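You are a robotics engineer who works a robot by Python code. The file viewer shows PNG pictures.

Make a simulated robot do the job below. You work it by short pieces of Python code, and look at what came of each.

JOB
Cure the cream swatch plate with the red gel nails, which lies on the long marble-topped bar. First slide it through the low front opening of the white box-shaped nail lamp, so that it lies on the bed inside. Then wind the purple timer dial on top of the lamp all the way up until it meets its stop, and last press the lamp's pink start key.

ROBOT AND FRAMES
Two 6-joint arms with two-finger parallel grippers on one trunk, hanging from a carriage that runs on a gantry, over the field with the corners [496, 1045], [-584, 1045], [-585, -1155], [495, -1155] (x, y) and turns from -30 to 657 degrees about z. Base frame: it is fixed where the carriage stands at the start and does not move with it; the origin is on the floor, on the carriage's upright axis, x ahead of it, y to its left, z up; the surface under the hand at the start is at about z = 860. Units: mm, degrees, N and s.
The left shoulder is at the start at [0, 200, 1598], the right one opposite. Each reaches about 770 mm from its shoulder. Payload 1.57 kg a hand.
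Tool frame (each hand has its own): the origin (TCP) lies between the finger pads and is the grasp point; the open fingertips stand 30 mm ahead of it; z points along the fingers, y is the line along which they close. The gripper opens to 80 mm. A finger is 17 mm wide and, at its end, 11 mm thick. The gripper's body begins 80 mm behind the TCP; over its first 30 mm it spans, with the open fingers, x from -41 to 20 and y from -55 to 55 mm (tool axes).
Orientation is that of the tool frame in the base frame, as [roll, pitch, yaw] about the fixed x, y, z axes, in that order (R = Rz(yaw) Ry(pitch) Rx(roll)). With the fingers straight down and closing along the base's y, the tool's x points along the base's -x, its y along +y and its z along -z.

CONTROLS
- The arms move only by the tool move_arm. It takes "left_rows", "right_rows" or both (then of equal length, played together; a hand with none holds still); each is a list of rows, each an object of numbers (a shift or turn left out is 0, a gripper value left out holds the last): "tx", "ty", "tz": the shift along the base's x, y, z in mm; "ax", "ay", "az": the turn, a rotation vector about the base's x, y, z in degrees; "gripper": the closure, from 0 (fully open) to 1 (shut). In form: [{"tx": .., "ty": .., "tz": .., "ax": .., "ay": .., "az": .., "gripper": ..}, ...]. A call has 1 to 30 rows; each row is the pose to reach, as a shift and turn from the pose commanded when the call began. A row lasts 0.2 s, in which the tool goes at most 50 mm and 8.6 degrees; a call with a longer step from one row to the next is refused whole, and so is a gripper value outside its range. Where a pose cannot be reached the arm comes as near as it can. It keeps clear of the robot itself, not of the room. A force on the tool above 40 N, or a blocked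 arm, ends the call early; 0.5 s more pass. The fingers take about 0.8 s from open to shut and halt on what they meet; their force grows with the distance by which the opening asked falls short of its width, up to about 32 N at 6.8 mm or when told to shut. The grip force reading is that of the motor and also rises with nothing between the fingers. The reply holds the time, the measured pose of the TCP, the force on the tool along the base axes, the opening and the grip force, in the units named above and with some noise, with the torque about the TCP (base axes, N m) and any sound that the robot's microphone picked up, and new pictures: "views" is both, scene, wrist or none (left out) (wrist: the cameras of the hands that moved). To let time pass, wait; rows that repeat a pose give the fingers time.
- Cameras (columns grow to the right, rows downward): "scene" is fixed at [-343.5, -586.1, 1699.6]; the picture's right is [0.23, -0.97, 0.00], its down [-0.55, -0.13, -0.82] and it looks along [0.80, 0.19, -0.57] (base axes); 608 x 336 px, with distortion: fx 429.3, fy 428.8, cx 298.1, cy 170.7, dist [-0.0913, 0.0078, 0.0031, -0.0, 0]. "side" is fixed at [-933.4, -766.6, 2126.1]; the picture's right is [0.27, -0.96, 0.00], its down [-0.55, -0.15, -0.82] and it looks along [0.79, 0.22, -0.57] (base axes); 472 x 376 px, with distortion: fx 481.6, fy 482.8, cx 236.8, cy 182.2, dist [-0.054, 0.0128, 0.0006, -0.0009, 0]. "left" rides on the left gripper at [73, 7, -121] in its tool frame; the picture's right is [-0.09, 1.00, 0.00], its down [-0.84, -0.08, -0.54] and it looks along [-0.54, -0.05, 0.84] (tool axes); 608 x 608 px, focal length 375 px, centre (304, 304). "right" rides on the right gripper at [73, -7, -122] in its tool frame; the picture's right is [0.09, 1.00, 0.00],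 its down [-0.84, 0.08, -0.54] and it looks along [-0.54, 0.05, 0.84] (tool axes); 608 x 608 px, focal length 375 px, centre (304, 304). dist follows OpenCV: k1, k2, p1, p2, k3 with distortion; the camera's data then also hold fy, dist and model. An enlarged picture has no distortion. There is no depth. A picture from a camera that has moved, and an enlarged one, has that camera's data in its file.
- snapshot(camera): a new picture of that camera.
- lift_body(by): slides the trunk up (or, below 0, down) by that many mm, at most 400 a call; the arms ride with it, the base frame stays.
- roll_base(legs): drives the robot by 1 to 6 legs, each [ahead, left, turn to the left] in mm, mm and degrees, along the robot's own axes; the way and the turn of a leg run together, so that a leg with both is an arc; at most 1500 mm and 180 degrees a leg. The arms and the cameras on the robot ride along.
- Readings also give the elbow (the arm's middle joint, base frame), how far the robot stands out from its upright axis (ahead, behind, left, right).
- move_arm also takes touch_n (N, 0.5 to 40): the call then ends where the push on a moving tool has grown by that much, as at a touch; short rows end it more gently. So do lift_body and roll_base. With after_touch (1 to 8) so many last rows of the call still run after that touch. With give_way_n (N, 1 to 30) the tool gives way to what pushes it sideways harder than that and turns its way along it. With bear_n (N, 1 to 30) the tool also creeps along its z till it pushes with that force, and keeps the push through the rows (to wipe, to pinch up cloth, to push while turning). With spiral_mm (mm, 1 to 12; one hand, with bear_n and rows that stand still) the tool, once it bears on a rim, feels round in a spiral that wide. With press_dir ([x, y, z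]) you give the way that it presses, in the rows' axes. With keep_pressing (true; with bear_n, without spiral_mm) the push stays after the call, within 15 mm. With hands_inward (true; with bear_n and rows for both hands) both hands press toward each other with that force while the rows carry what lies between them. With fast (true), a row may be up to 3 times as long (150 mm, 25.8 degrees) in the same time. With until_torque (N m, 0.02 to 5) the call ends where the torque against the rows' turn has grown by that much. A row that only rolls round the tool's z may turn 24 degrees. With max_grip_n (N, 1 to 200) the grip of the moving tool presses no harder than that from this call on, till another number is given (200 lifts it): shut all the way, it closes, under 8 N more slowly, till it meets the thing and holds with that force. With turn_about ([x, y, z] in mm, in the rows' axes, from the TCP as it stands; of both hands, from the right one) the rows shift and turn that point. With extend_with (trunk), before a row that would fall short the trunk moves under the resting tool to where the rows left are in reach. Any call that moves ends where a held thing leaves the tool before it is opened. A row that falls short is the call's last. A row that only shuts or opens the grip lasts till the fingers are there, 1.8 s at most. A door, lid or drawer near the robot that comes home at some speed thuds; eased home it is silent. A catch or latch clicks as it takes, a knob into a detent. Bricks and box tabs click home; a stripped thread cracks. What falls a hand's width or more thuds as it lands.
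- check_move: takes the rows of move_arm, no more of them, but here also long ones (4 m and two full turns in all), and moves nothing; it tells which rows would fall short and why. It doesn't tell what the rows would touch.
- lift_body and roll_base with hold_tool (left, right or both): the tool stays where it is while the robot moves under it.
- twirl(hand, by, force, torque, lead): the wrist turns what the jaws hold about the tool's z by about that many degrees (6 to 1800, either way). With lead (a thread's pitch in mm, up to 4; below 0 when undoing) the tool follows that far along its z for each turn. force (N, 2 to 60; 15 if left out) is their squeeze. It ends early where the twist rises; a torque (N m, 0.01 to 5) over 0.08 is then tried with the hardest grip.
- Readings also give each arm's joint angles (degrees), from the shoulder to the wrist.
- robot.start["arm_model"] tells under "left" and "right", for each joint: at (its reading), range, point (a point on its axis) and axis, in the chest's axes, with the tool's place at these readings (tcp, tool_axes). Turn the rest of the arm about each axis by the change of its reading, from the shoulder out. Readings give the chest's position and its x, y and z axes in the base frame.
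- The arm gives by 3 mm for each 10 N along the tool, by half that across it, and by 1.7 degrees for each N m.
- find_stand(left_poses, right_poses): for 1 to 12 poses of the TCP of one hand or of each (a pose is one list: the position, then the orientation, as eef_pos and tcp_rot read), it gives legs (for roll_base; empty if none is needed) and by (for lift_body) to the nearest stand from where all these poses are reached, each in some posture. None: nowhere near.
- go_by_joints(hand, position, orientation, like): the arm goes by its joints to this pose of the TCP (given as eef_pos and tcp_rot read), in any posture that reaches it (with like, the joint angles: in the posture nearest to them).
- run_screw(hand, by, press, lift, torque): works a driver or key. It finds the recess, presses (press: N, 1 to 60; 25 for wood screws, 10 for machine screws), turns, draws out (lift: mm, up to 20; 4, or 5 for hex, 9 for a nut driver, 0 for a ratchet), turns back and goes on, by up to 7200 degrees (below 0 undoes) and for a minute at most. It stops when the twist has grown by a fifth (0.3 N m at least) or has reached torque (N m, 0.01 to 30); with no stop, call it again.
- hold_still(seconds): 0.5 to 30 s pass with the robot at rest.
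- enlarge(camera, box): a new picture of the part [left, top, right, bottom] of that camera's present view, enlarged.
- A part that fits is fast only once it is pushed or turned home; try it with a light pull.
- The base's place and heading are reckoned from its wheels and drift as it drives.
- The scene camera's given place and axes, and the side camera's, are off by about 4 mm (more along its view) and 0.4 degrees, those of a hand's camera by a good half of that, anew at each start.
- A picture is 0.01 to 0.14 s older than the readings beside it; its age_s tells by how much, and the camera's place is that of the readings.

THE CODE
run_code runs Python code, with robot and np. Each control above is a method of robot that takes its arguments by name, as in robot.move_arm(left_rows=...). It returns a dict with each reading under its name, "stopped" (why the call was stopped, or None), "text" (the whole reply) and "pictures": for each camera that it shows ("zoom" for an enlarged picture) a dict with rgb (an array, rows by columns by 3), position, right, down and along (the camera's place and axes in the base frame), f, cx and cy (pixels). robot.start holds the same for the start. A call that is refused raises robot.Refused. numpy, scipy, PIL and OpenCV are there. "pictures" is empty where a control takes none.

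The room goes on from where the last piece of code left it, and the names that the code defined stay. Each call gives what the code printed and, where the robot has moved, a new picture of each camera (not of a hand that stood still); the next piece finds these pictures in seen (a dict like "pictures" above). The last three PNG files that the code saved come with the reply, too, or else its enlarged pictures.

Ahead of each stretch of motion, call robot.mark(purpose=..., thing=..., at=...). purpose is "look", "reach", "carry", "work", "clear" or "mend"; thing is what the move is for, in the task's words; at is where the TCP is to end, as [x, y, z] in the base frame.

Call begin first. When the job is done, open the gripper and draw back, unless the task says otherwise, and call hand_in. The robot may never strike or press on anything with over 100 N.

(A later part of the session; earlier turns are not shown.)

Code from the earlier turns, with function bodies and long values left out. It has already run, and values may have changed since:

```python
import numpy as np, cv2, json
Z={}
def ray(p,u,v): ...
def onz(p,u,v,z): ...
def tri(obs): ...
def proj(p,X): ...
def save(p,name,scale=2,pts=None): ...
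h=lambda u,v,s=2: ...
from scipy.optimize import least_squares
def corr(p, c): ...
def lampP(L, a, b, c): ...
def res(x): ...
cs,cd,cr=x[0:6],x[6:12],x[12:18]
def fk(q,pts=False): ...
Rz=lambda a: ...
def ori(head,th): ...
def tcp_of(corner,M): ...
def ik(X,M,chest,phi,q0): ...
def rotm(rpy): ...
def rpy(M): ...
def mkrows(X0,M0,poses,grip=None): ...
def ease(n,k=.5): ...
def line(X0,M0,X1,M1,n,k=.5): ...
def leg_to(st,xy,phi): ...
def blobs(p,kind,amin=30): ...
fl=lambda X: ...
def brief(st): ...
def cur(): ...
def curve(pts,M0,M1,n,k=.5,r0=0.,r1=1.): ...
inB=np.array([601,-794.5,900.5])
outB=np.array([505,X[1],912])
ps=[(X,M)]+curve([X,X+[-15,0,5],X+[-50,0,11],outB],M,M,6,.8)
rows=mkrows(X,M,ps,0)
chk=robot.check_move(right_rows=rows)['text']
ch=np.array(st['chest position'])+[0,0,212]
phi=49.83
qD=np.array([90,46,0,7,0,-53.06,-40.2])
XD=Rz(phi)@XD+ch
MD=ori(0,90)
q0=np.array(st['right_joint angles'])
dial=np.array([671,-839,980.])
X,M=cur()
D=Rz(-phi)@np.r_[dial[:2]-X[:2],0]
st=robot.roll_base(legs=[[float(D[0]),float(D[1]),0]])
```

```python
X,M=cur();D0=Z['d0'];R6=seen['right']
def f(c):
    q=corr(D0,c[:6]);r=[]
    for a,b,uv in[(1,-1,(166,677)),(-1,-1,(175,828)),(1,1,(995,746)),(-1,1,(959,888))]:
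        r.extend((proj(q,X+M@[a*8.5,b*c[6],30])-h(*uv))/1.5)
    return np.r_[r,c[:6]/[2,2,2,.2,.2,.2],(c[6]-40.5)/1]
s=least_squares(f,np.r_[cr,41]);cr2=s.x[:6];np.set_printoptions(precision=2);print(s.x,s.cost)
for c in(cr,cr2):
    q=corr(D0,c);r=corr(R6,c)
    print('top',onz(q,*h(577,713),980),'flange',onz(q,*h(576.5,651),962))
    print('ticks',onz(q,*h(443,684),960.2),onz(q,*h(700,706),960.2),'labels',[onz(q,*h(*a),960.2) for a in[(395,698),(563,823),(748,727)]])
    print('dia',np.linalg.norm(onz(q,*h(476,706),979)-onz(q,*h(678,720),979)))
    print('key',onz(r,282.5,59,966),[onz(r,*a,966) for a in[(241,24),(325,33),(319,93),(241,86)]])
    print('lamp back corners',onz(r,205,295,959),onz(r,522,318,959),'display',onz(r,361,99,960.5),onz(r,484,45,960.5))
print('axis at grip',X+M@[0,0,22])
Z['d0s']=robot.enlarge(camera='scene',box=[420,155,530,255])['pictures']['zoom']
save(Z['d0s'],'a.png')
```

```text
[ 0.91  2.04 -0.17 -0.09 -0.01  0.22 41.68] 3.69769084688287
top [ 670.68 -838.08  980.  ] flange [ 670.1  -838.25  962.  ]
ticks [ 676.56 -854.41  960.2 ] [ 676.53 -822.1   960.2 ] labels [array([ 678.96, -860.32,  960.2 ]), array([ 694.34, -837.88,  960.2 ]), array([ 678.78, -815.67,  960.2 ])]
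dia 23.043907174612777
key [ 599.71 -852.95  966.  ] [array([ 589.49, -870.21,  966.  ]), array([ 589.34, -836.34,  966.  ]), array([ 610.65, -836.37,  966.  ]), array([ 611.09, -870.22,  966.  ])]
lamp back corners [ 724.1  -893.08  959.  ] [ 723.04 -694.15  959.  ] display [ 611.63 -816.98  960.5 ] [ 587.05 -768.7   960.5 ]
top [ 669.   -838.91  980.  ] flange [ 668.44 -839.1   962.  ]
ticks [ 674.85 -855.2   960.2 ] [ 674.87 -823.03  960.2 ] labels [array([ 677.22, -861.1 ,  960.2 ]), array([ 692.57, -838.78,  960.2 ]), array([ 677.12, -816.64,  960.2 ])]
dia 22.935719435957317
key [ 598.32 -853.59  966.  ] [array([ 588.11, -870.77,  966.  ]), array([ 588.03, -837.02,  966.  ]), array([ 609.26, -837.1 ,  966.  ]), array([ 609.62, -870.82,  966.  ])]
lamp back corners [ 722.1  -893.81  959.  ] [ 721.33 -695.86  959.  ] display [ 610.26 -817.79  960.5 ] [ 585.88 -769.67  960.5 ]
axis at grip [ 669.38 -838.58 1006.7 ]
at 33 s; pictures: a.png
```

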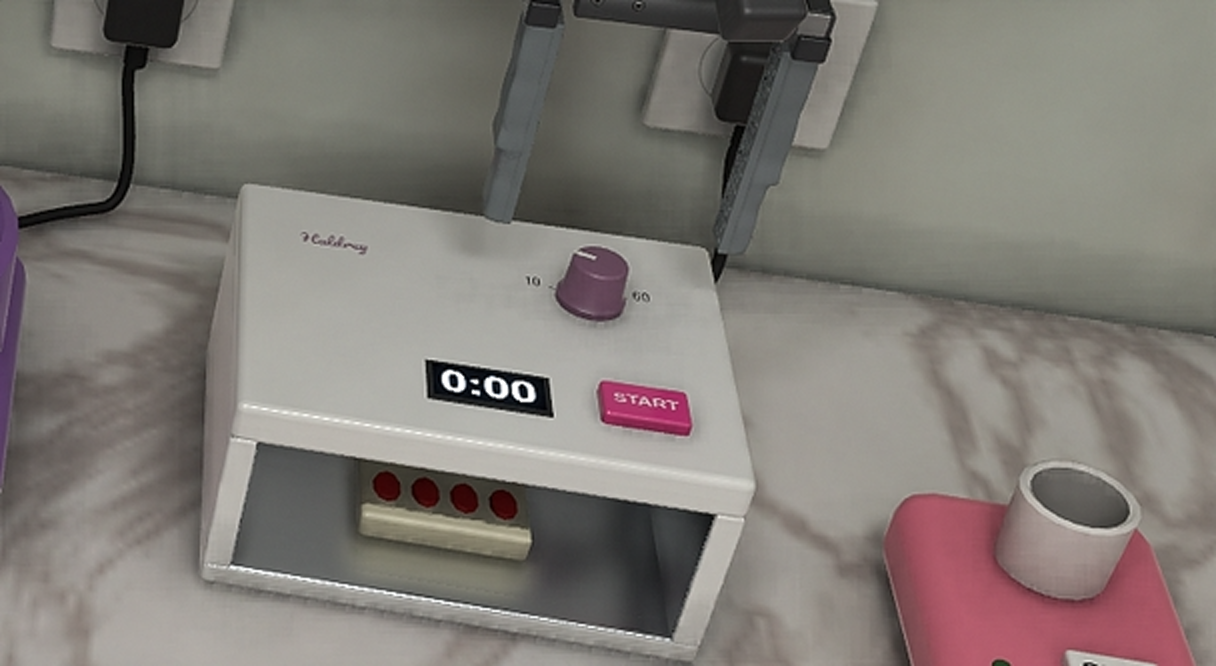

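```python
X,M=cur()
robot.mark(purpose='reach',thing='purple timer dial',at=fl(X+[0,0,-33]))
st=robot.lift_body(by=-33,touch_n=5);brief(st)
assert st['stopped'] is None
Z['d1']=robot.enlarge(camera='right',box=[190,130,420,360])['pictures']['zoom']
st=robot.move_arm(right_rows=[{'gripper':1}],max_grip_n=16);brief(st)
Z['d2']=robot.enlarge(camera='right',box=[190,130,420,360])['pictures']['zoom']
X,M=cur()
save(corr(Z['d1'],cr2),'a.png',pts=[X+M@[0,0,X[2]-980],X+M@[0,0,X[2]-962]]);save(corr(Z['d2'],cr2),'b.png',pts=[X+M@[0,0,X[2]-980],X+M@[0,0,X[2]-962]])
print(robot.check_move(right_rows=[{'az':-a} for a in range(15,166,15)])['text'])
```

```text
{'stopped': None, 'time': 35.6, 'right_eef_pos': [670.3, -839.3, 997.8], 'right_tcp_rot': [-179.8, 0.2, 179.8], 'right_wrist_force': [0.1, -0.4, -0.7], 'right_wrist_torque': [-0.01, -0.01, -0.01], 'right_gripper_width': 79.9, 'right_gripper_force': 0.0, 'right_joint angles': [89.9, 46.4, 0.0, 5.6, -0.1, -51.7, -40.0], 'right_elbow': [543.1, -733.5, 1393.5], 'robot x, y, heading': [203.9, -447.2, 50.0], 'chest position': [204.4, -448.0, 1578.1]}
[]
{'stopped': None, 'time': 38.4, 'right_eef_pos': [670.4, -839.6, 997.9], 'right_tcp_rot': [-179.8, 0.2, 179.8], 'right_wrist_force': [-0.3, -0.1, -0.1], 'right_mean force': [0.07, -0.22, 0.05], 'right_wrist_torque': [0.06, 0.0, -0.02], 'right_gripper_width': 25.7, 'right_gripper_force': 15.3, 'right_joint angles': [90.0, 46.3, 0.0, 5.7, 0.0, -51.7, -40.0], 'right_elbow': [542.5, -732.3, 1391.4], "right joints allow a turn about the tool's z of": [210.0, -130.0], 'robot x, y, heading': [203.9, -447.2, 50.0], 'chest position': [204.5, -448.0, 1578.1]}
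["right joints allow a turn about the tool's z of: [210.0, -130.0]"]
every row is in reach
at 38 s; pictures: scene, right, left, side, a.png, b.png
```

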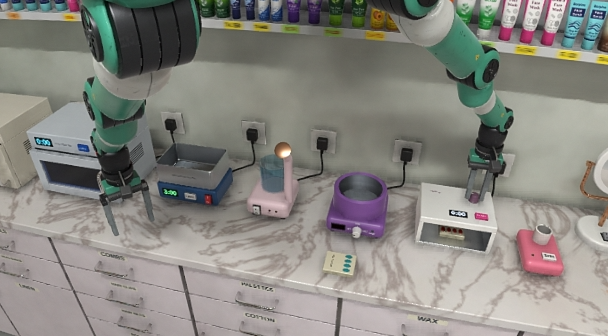

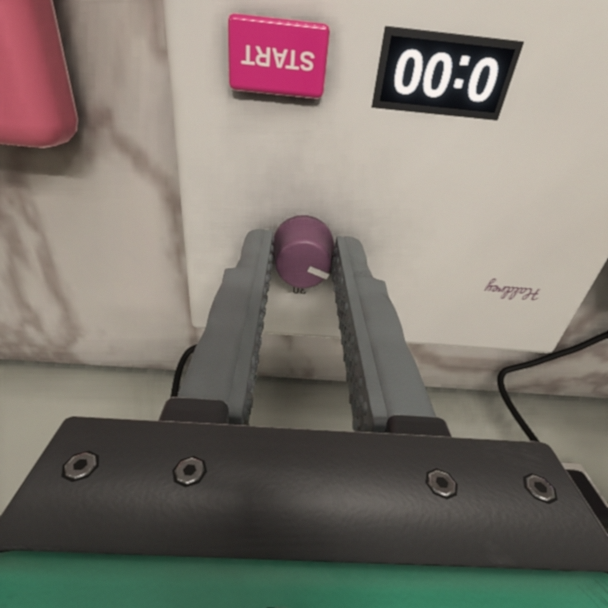

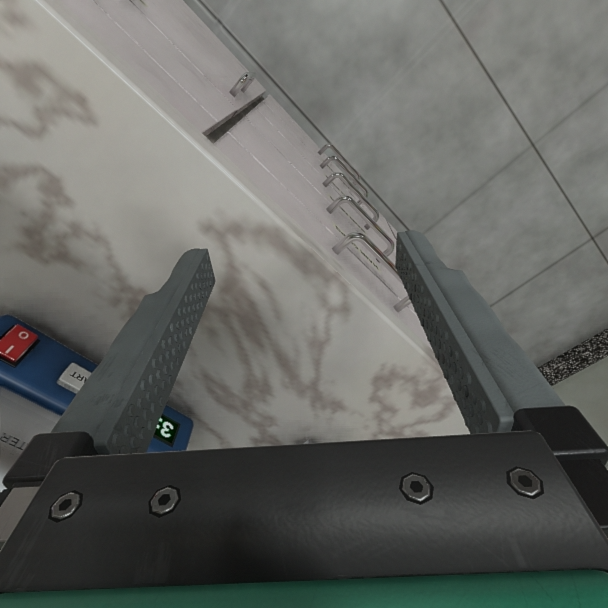

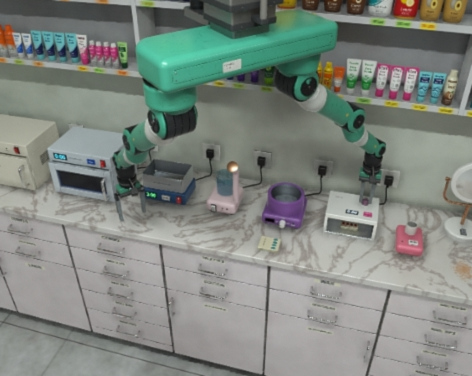

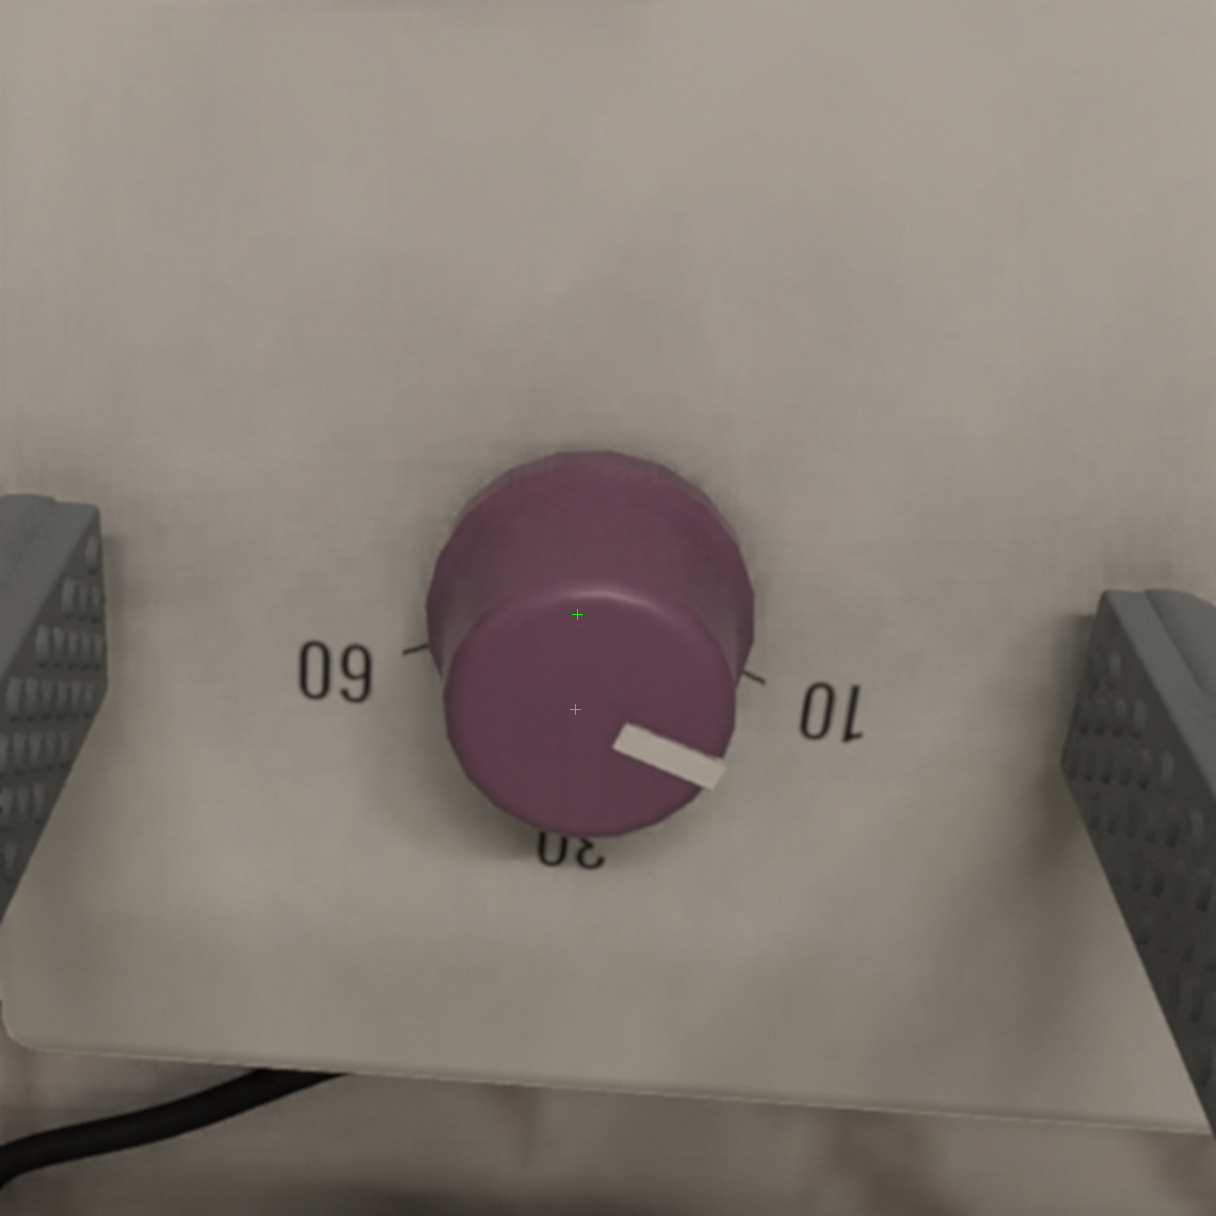

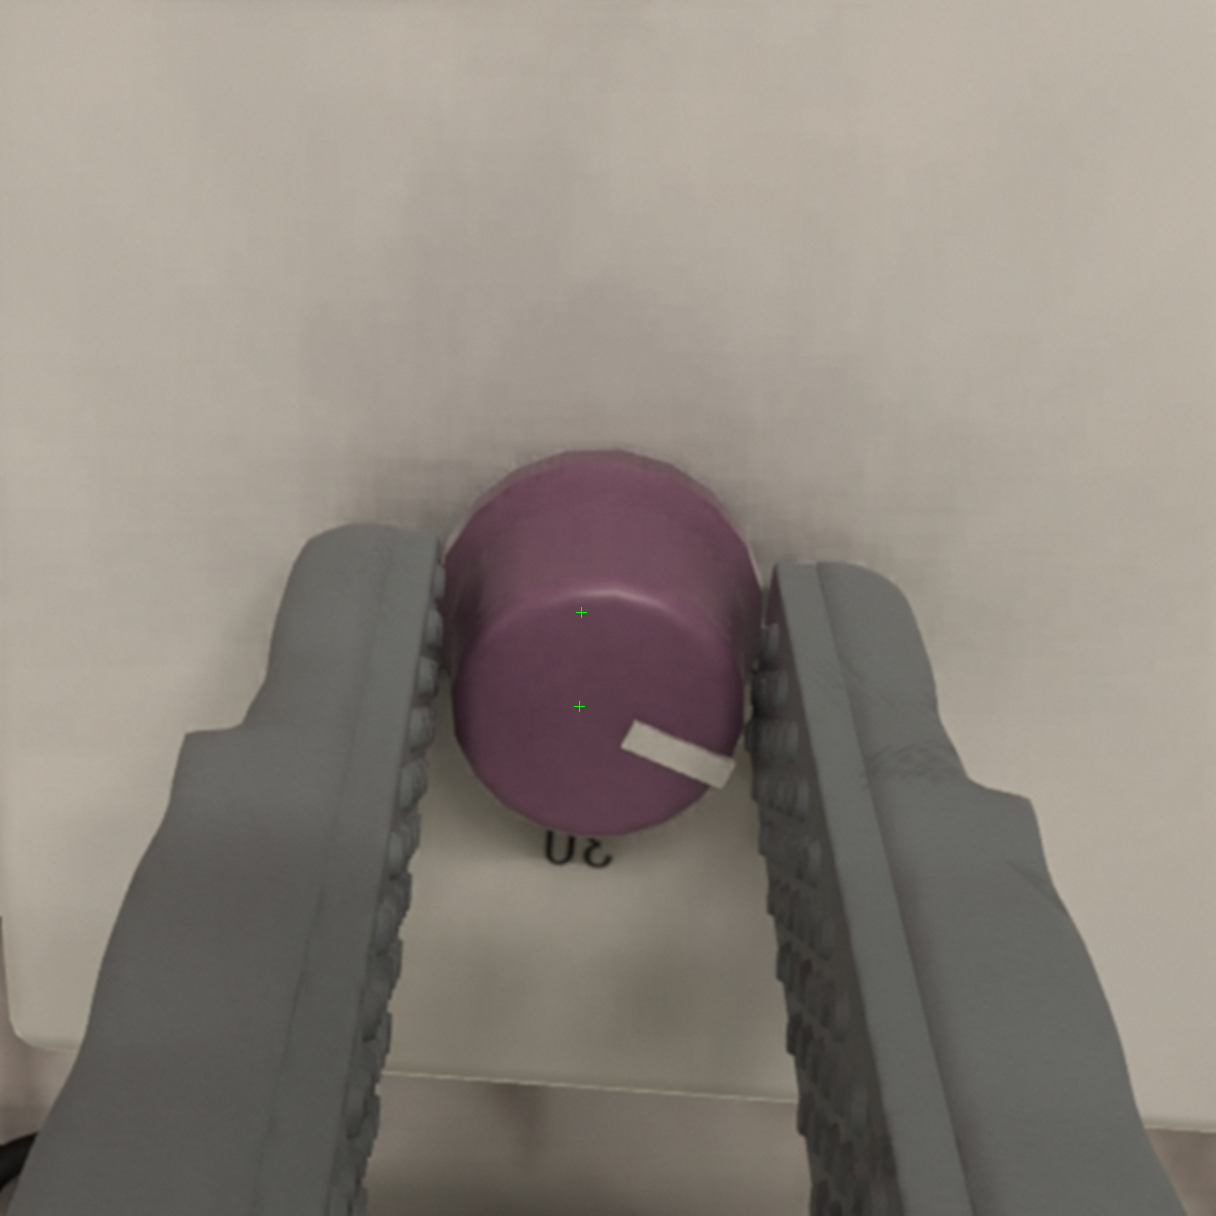

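```python
X,M=cur()
robot.mark(purpose='work',thing='purple timer dial',at=fl(X))
ang=[6,16,28,40,52,64,76,88,100,111,120,127,132,136,139,142,145,148,151,154]
st=robot.move_arm(right_rows=[{'az':-a} for a in ang],until_torque=0.16);brief(st)
Z['d3']=robot.enlarge(camera='right',box=[190,130,420,360])['pictures']['zoom']
Z['d3s']=robot.enlarge(camera='scene',box=[420,165,520,255])['pictures']['zoom']
save(Z['d3'],'a.png');save(Z['d3s'],'b.png')
```

```text
{'stopped': 'stopped in row 18 (right hand): the torque grew by the amount asked; the commanded pose is now the measured one', 'time': 42.4, 'right_eef_pos': [670.6, -839.5, 998.0], 'right_tcp_rot': [-179.7, 0.0, 38.9], 'right_wrist_force': [-0.4, 0.7, 0.9], 'right_wrist_torque': [-0.03, -0.04, -0.06], 'right_gripper_width': 25.7, 'right_gripper_force': 15.4, 'right_joint angles': [90.0, 44.5, 0.0, 10.5, 0.1, -55.3, 100.8], 'right_elbow': [538.8, -732.6, 1385.2], "right joints allow a turn about the tool's z of": [70.0, -270.0], 'robot x, y, heading': [203.8, -447.2, 50.0], 'chest position': [206.1, -448.1, 1577.9]}
["right joints allow a turn about the tool's z of: [70.0, -270.0]", 'heard: click, click', 'stopped in row 18 (right hand): the torque grew by the amount asked; the commanded pose is now the measured one']
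at 42 s; pictures: scene, right, side, a.png, b.png
```

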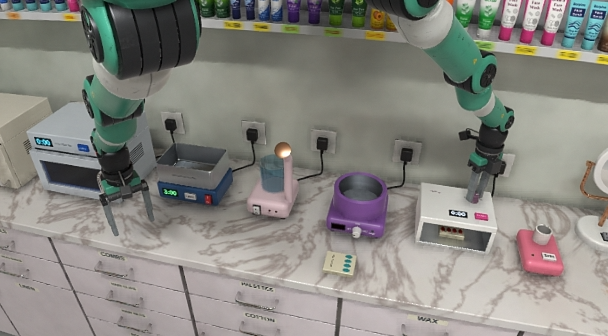

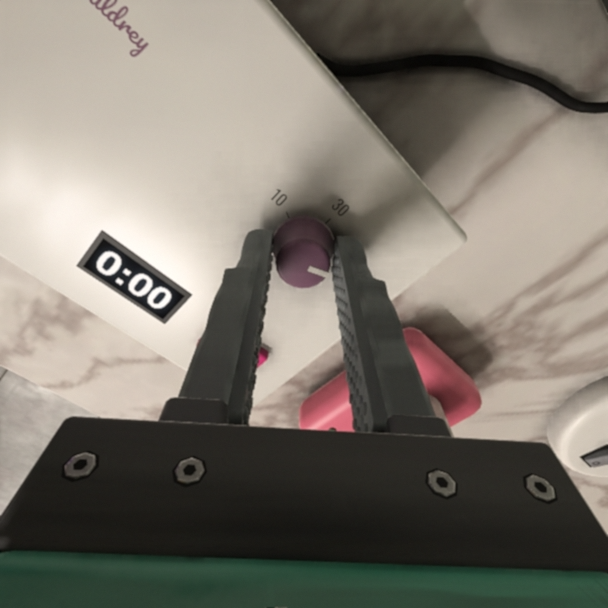

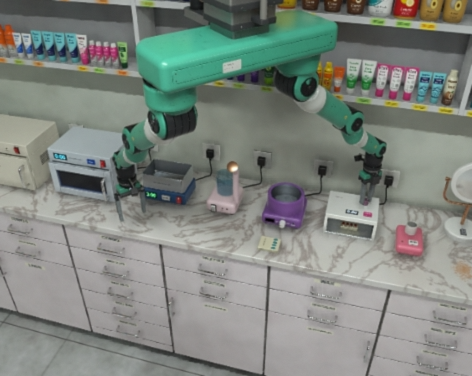

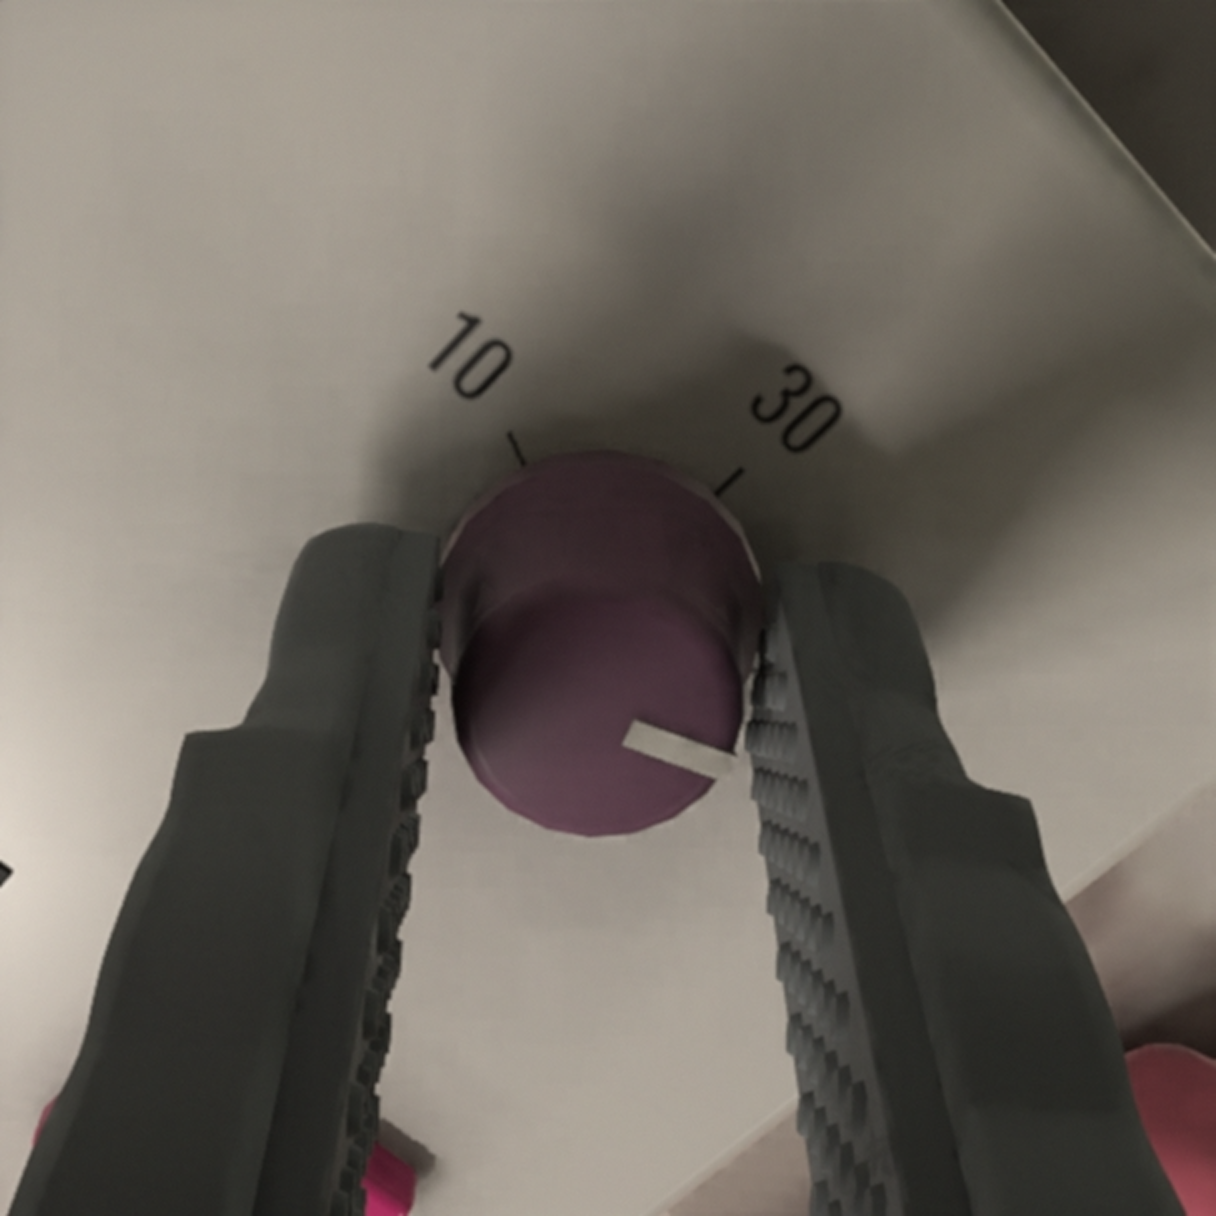

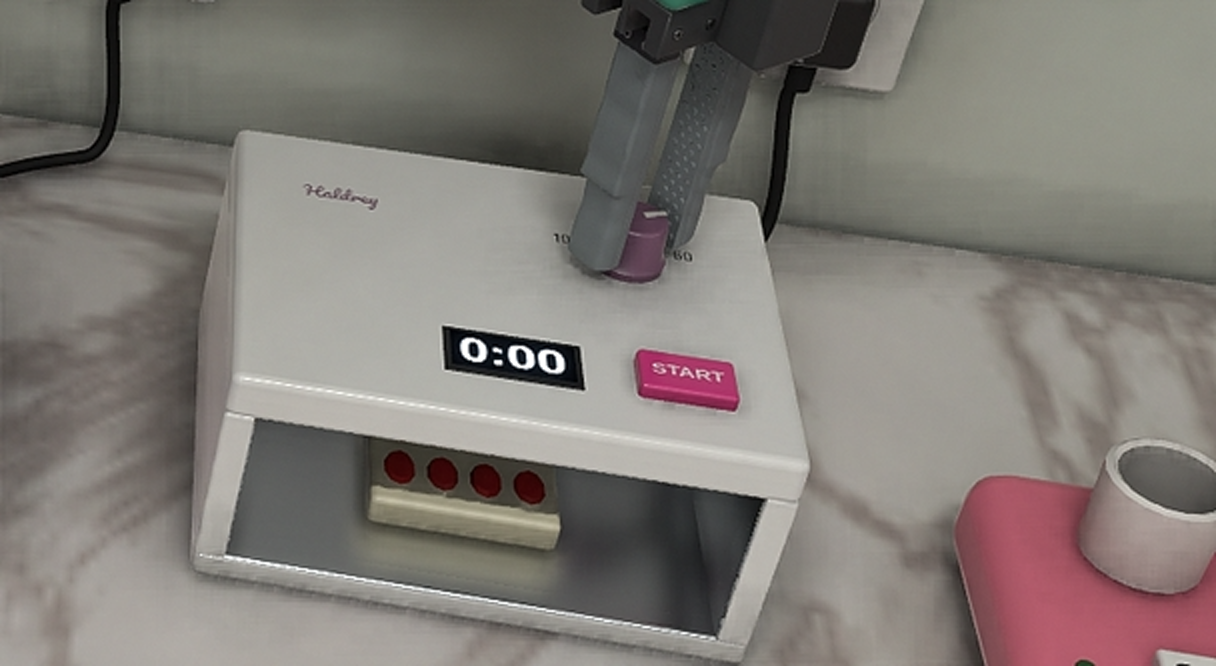

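```python
X,M=cur()
robot.mark(purpose='clear',thing='purple timer dial',at=fl(X+[0,0,42]))
st=robot.move_arm(right_rows=[{'gripper':0.45}]);brief(st)
assert st['right_gripper_width']>38
st=robot.lift_body(by=42);brief(st)
Z['d4']=robot.enlarge(camera='right',box=[200,120,410,330])['pictures']['zoom']
def shell_poses(tips,q4=8.):
    q=np.array(st['right_joint angles']);X,M=cur();Xf,Mf=fk(q);R=Rz(st['robot x, y, heading'][2])
    dM=M@(R@Mf).T;off=X-R@Xf;out=[];v=q[[0,1,5]]
    def pose(v):
        a,b=fk([v[0],v[1],0,q4,q[4],v[2],q[6]]);return R@a+off,dM@R@b
    for P_ in tips:
        v=least_squares(lambda v:pose(v)[0]+pose(v)[1]@[0,0,30]-P_,v).x;out.append(pose(v));print(np.array(P_),v,np.degrees(np.arccos(-pose(v)[1][2,2])).round(1))
    return out
X,M=cur();tip=X+M@[0,0,30];key=np.array([599,-853.5,966.])
ps=shell_poses([tip+(key+[0,0,12]-tip)*t for t in ease(7,.8)])
rows=mkrows(X,M,ps,[.55,.7,.85,1,1,1,1]);chk=robot.check_move(right_rows=rows)['text'];print(chk)
if 'would fall short' not in chk and st['stopped'] is None:
    robot.mark(purpose='reach',thing="lamp's pink start key",at=fl(ps[-1][0]))
    st=robot.move_arm(right_rows=rows);brief(st);print(ps[-1][0])
    Z['k0']=robot.enlarge(camera='right',box=[200,120,410,330])['pictures']['zoom']
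    Z['k0s']=robot.enlarge(camera='scene',box=[430,180,520,235])['pictures']['zoom']
    X,M=cur();tip=X+M@[0,0,30];print(tip)
    save(Z['d4'],'a.png',1);save(corr(Z['k0'],cr2),'b.png',pts=[np.r_[tip[:2],966]]);save(Z['k0s'],'c.png')
```

```text
{'stopped': None, 'time': 43.0, 'right_eef_pos': [670.6, -839.6, 998.0], 'right_tcp_rot': [-179.7, -0.1, 38.9], 'right_wrist_force': [-0.1, -0.3, -0.8], 'right_mean force': [-0.38, 0.48, 0.53], 'right_wrist_torque': [0.02, 0.01, 0.01], 'right_gripper_width': 43.9, 'right_gripper_force': 0.0, 'right_joint angles': [90.0, 44.5, 0.0, 10.5, 0.1, -55.3, 100.8], 'right_elbow': [538.8, -732.6, 1385.2], "right joints allow a turn about the tool's z of": [70.0, -270.0], 'robot x, y, heading': [203.9, -447.2, 50.0], 'chest position': [206.2, -448.2, 1577.9]}
["right joints allow a turn about the tool's z of: [70.0, -270.0]"]
{'stopped': None, 'time': 44.2, 'right_eef_pos': [668.7, -839.6, 1038.9], 'right_tcp_rot': [-179.6, 0.1, 39.0], 'right_wrist_force': [-1.0, -0.2, 0.3], 'right_wrist_torque': [-0.02, 0.02, -0.02], 'right_gripper_width': 43.9, 'right_gripper_force': 0.1, 'right_joint angles': [90.1, 44.0, 0.0, 11.5, 0.1, -55.8, 100.8], 'right_elbow': [537.8, -729.8, 1426.7], 'robot x, y, heading': [203.9, -447.2, 50.0], 'chest position': [206.5, -448.2, 1618.9]}
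[]
[ 663.46 -840.49 1006.65] [ 90.67  45.15 -53.53] 0.5
[ 653.53 -842.5  1002.23] [ 91.82  44.53 -53.4 ] 1.0
[ 640.68 -845.09  996.52] [ 93.36  43.7  -53.13] 1.5
[ 626.85 -847.88  990.38] [ 95.08  42.8  -52.71] 2.0
[ 614.   -850.47  984.67] [ 96.75  41.95 -52.19] 2.3
[ 604.07 -852.48  980.25] [ 98.08  41.28 -51.71] 2.5
[ 599.  -853.5  978. ] [ 98.77  40.94 -51.44] 2.6
every row is in reach
{'stopped': None, 'time': 46.2, 'right_eef_pos': [600.8, -855.8, 1009.6], 'right_tcp_rot': [-177.7, 0.3, 30.3], 'right_wrist_force': [0.5, -0.3, 0.5], 'right_wrist_torque': [0.02, -0.01, 0.03], 'right_gripper_width': 2.7, 'right_gripper_force': 0.0, 'right_joint angles': [98.8, 41.9, 0.0, 5.8, 0.3, -50.0, 100.6], 'right_elbow': [507.8, -748.8, 1416.7], "right joints allow a turn about the tool's z of": [70.0, -270.0], 'robot x, y, heading': [203.9, -447.2, 50.0], 'chest position': [206.5, -448.2, 1618.7]}
["right joints allow a turn about the tool's z of: [70.0, -270.0]"]
[ 599.91 -854.51 1007.97]
[ 600.06 -854.84  979.62]
at 46 s; pictures: scene, right, left, side, a.png, b.png, c.png
```

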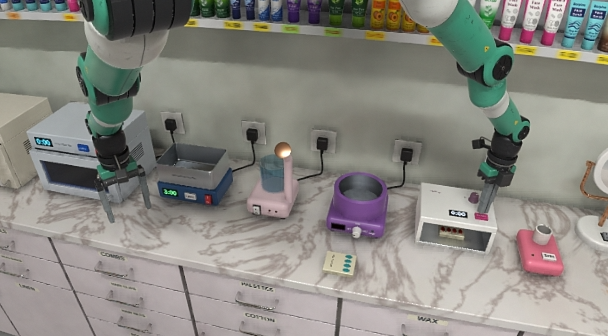

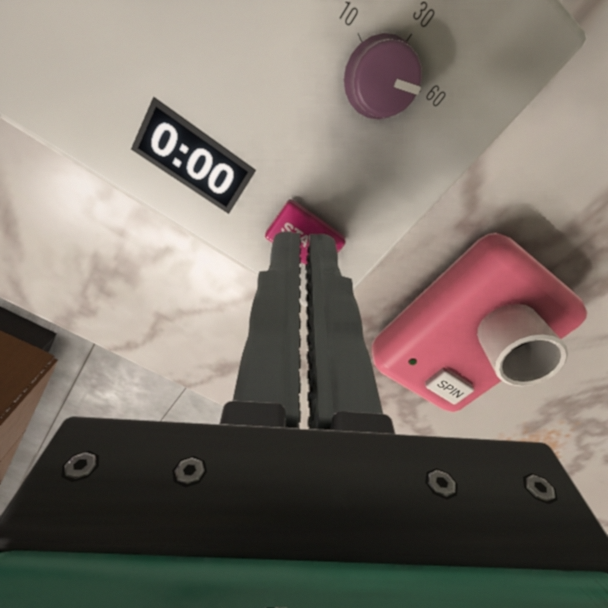

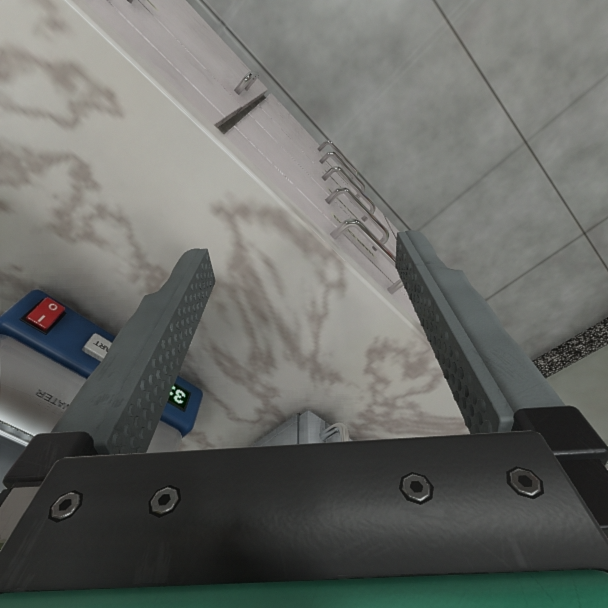

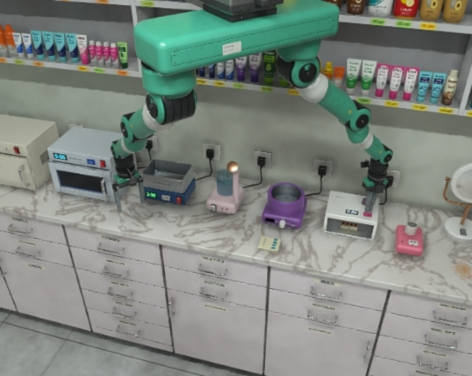

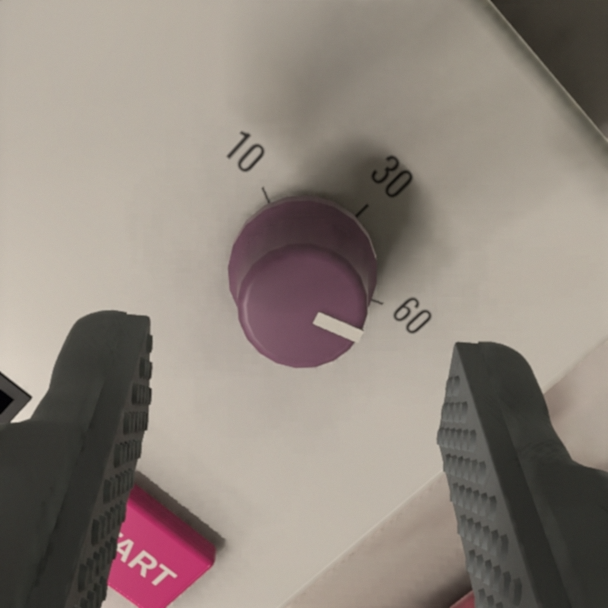

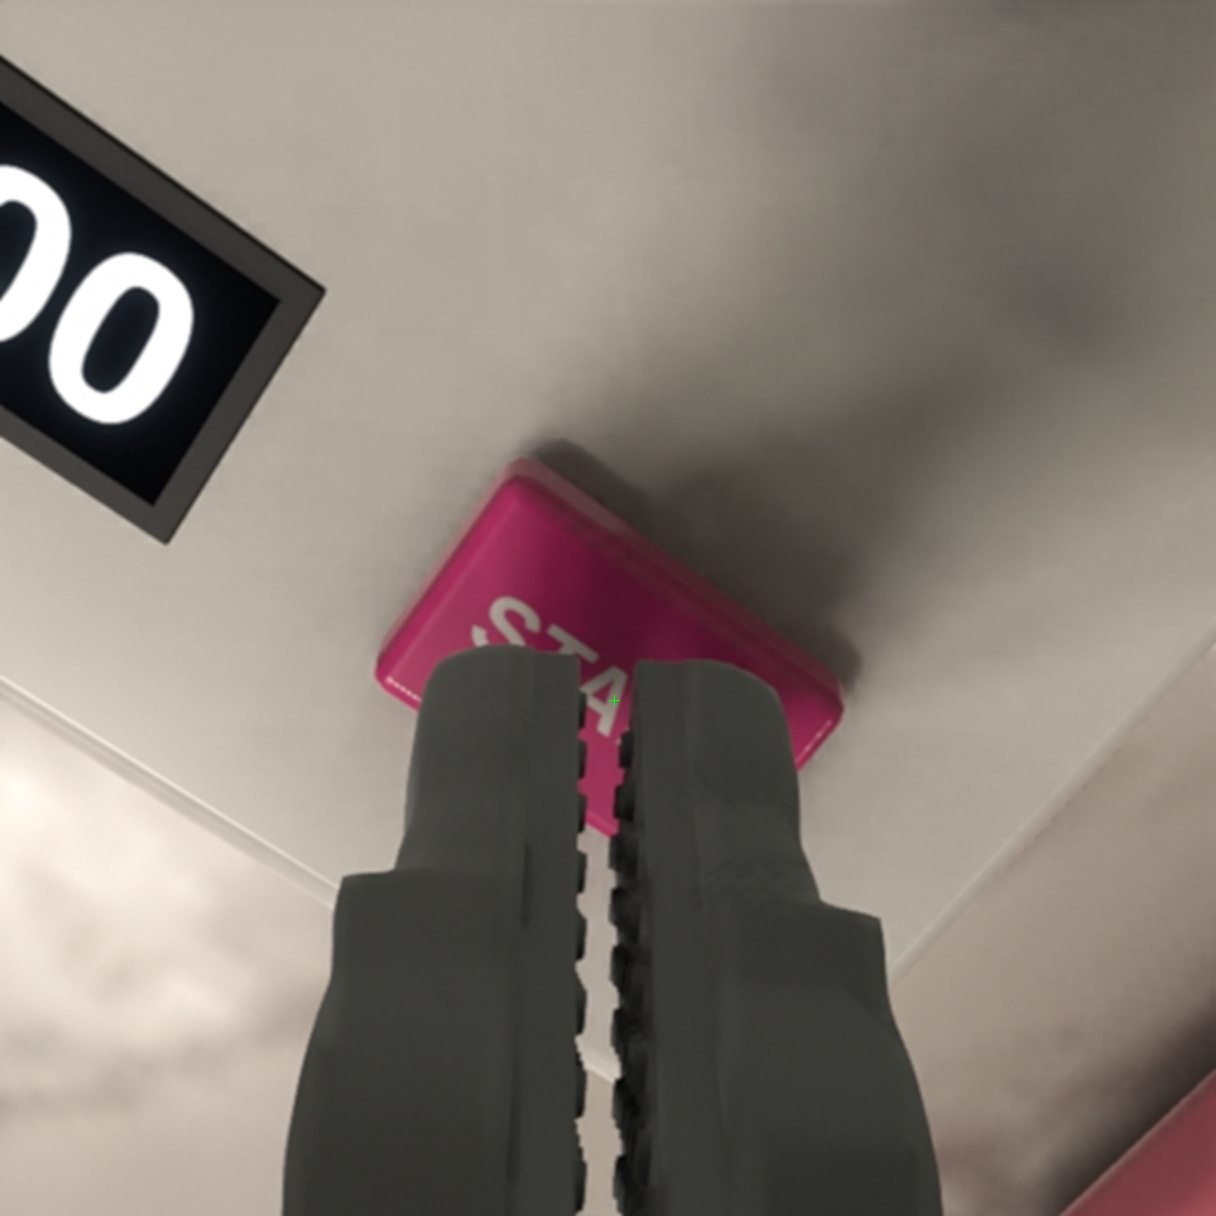

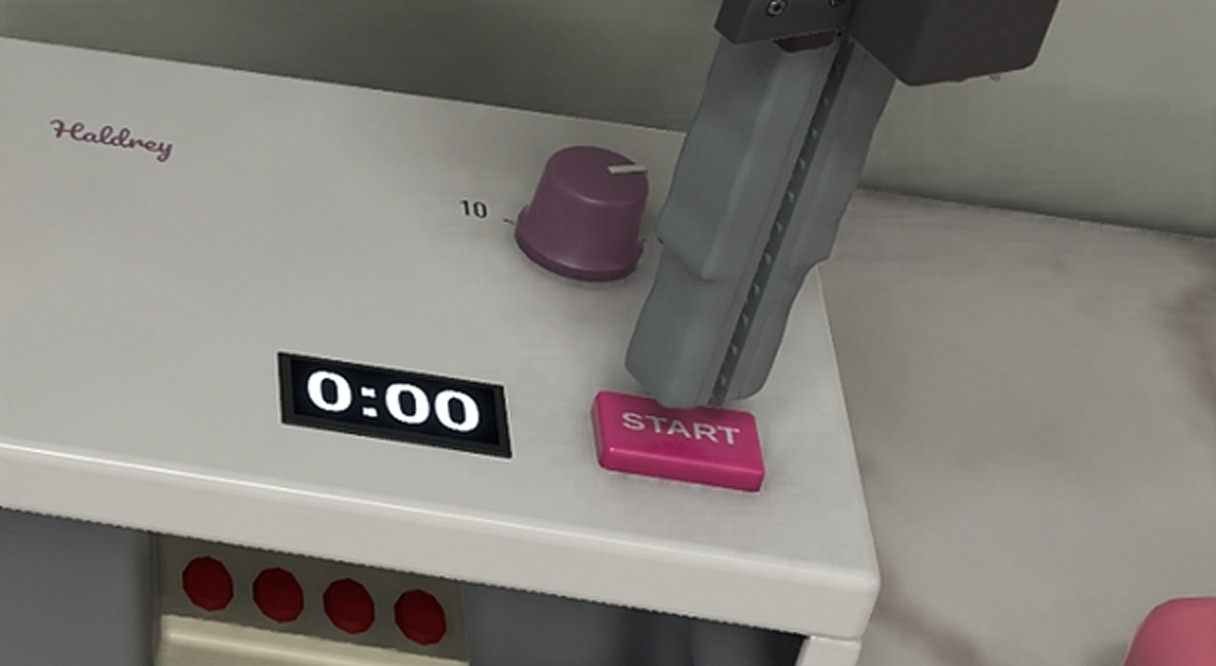

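```python
X,M=cur()
zs=[975,971,968,966,964,962,960,958,956,954,964,975]
ps=shell_poses([[599.5,-854.3,z] for z in zs],q4=7)
rows=mkrows(X,M,ps);chk=robot.check_move(right_rows=rows)['text'];print(chk)
if 'would fall short' not in chk:
    robot.mark(purpose='work',thing="lamp's pink start key",at=[599.5,-854.3,992])
    st=robot.move_arm(right_rows=rows,touch_n=8,after_touch=2);brief(st)
    Z['k1s']=robot.enlarge(camera='scene',box=[410,170,520,260])['pictures']['zoom']
```

```text
[ 599.5 -854.3  975. ] [ 98.81  40.73 -49.28] 1.6
[ 599.5 -854.3  971. ] [ 98.8   40.13 -47.75] 0.7
[ 599.5 -854.3  968. ] [ 98.8   39.66 -46.56] 0.1
[ 599.5 -854.3  966. ] [ 98.8   39.35 -45.76] 0.6
[ 599.5 -854.3  964. ] [ 98.8   39.03 -44.93] 1.1
[ 599.5 -854.3  962. ] [ 98.79  38.7  -44.09] 1.6
[ 599.5 -854.3  960. ] [ 98.79  38.37 -43.24] 2.1
[ 599.5 -854.3  958. ] [ 98.79  38.03 -42.36] 2.7
[ 599.5 -854.3  956. ] [ 98.79  37.69 -41.46] 3.2
[ 599.5 -854.3  954. ] [ 98.78  37.34 -40.54] 3.8
[ 599.5 -854.3  964. ] [ 98.8   39.03 -44.93] 1.1
[ 599.5 -854.3  975. ] [ 98.81  40.73 -49.28] 1.6
every row is in reach
{'stopped': None, 'time': 49.3, 'right_eef_pos': [601.3, -855.7, 1012.2], 'right_tcp_rot': [-176.7, 0.4, 30.4], 'right_wrist_force': [-0.5, -0.5, 1.0], 'right_wrist_torque': [0.01, 0.02, 0.02], 'right_gripper_width': 0.2, 'right_gripper_force': 25.1, 'right_joint angles': [98.8, 41.6, 0.0, 7.7, 0.2, -52.5, 100.5], 'right_elbow': [506.8, -746.5, 1415.7], "right joints allow a turn about the tool's z of": [70.0, -270.0], 'robot x, y, heading': [203.9, -447.2, 50.0], 'chest position': [205.0, -448.4, 1620.5]}
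["right joints allow a turn about the tool's z of: [70.0, -270.0]", 'a touch in row 8; it went on from row 11', 'heard: click']
at 49 s; pictures: scene, right, side, 082_zoom.png
```

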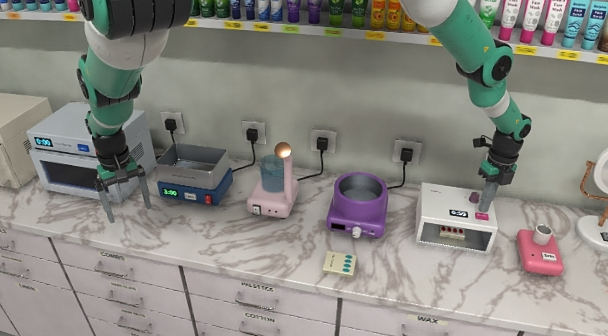

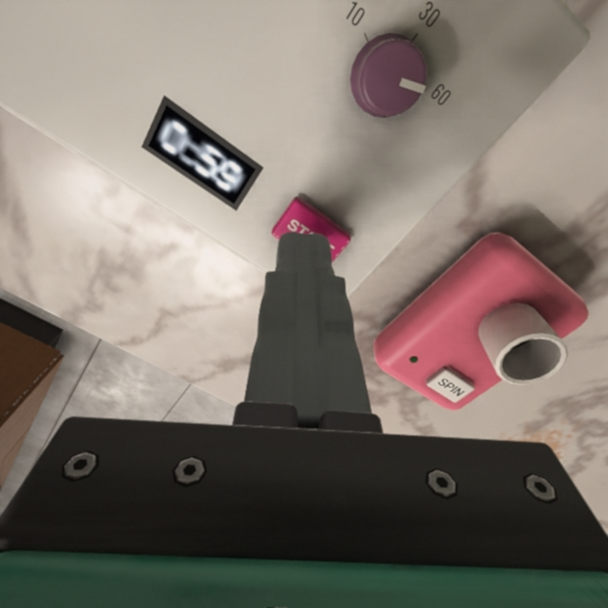

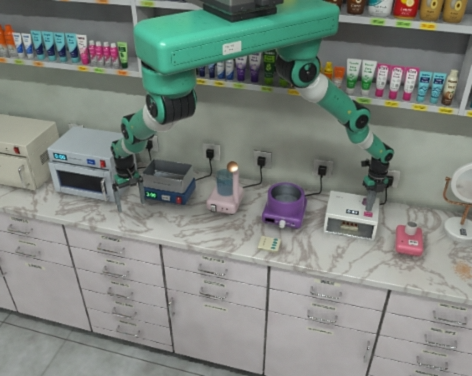

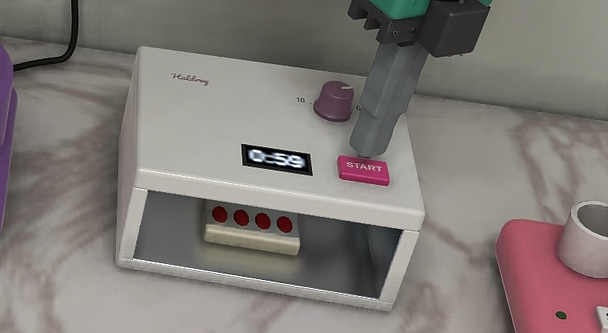

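```python
X,M=cur();tip=X+M@[0,0,30]
ps=shell_poses([tip+(np.array([584,-888,996])-tip)*t for t in ease(5,.8)],q4=7.5)
rows=mkrows(X,M,ps,0);chk=robot.check_move(right_rows=rows)['text'];print(chk)
if 'would fall short' not in chk:
    robot.mark(purpose='clear',thing='nail lamp',at=fl(ps[-1][0]+[-140,0,0]))
    st=robot.move_arm(right_rows=rows);brief(st)
    D=Rz(-st['robot x, y, heading'][2])@[-140,0,0]
    st=robot.roll_base(legs=[[float(D[0]),float(D[1]),0]]);brief(st)
    Z['end']=robot.enlarge(camera='scene',box=[405,170,515,260])['pictures']['zoom']
    Z['end2']=robot.enlarge(camera='side',box=[312,175,392,255])['pictures']['zoom']
```

```text
[ 598.24 -858.47  983.94] [ 99.46  41.94 -52.59] 3.3
[ 594.37 -866.5   987.22] [100.71  42.43 -52.99] 3.2
[ 589.87 -875.82  991.03] [102.13  42.99 -53.39] 3.0
[ 586.   -883.85  994.31] [103.33  43.48 -53.67] 2.8
[ 584. -888.  996.] [103.94  43.73 -53.8 ] 2.7
every row is in reach
{'stopped': None, 'time': 50.8, 'right_eef_pos': [584.2, -888.4, 1026.3], 'right_tcp_rot': [-177.2, 0.5, 25.3], 'right_wrist_force': [1.0, -0.2, -0.9], 'right_wrist_torque': [-0.01, -0.01, 0.04], 'right_gripper_width': 80.0, 'right_gripper_force': 0.1, 'right_joint angles': [104.0, 44.1, 0.0, 6.6, 0.2, -53.5, 100.5], 'right_elbow': [495.2, -768.2, 1426.3], "right joints allow a turn about the tool's z of": [70.0, -270.0], 'robot x, y, heading': [203.9, -447.2, 50.0], 'chest position': [205.1, -448.4, 1620.1]}
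["right joints allow a turn about the tool's z of: [70.0, -270.0]"]
{'stopped': None, 'time': 52.3, 'right_eef_pos': [444.8, -886.9, 1027.0], 'right_tcp_rot': [-177.3, 0.5, 25.3], 'right_wrist_force': [-0.1, 0.1, 0.6], 'right_wrist_torque': [-0.03, 0.03, -0.01], 'right_gripper_width': 80.0, 'right_gripper_force': 0.1, 'right_joint angles': [103.9, 44.2, 0.0, 6.4, 0.2, -53.4, 100.5], 'right_elbow': [356.7, -768.4, 1425.6], 'robot x, y, heading': [64.7, -444.3, 49.9], 'chest position': [67.2, -446.4, 1620.5]}
[]
at 52 s; pictures: scene, right, left, side, 087_zoom.png, 088_zoom.png
```

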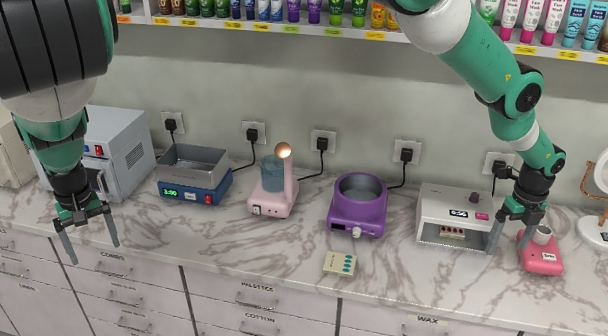

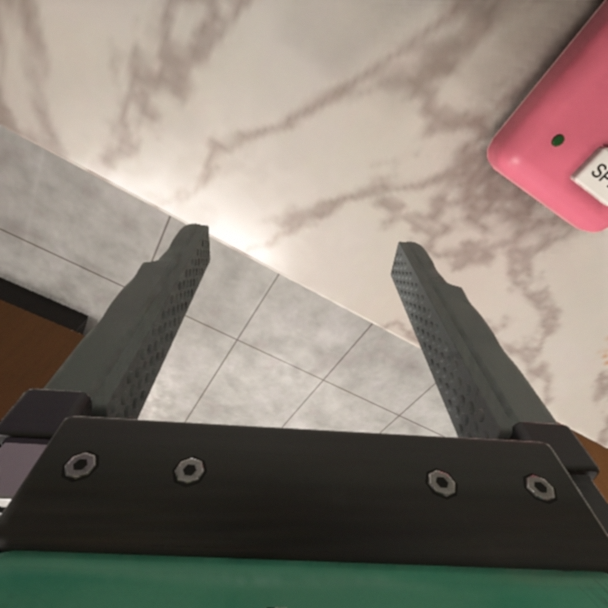

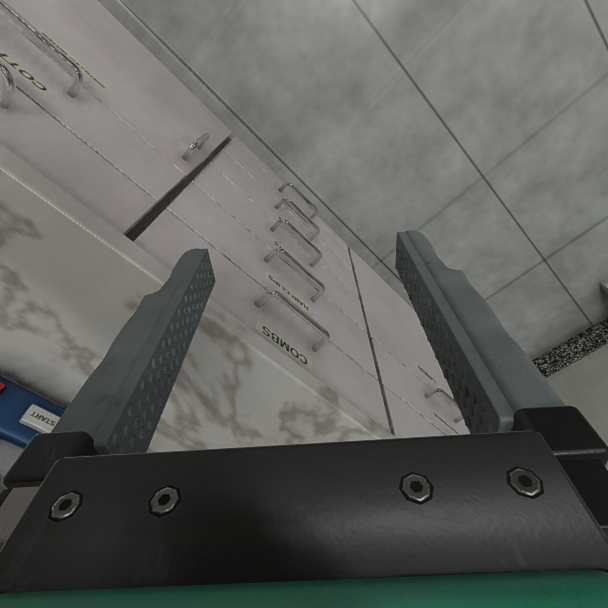

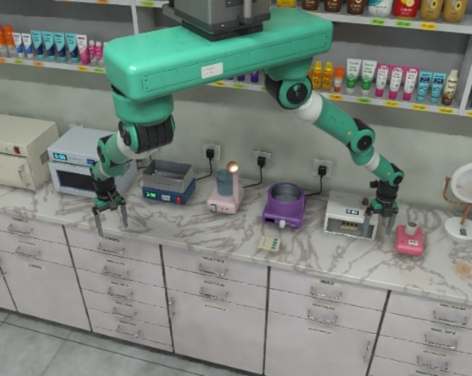

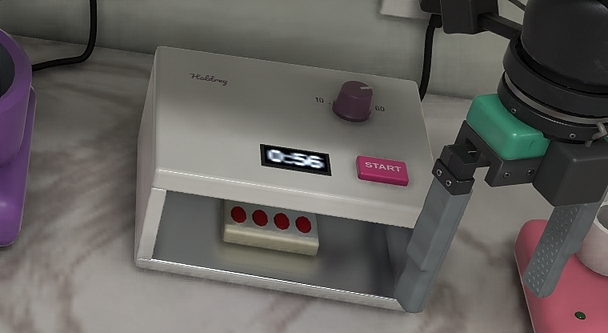

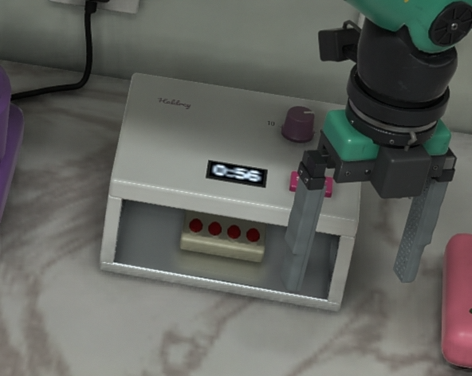

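Request:
hand_in()

```text
Handed in.
```

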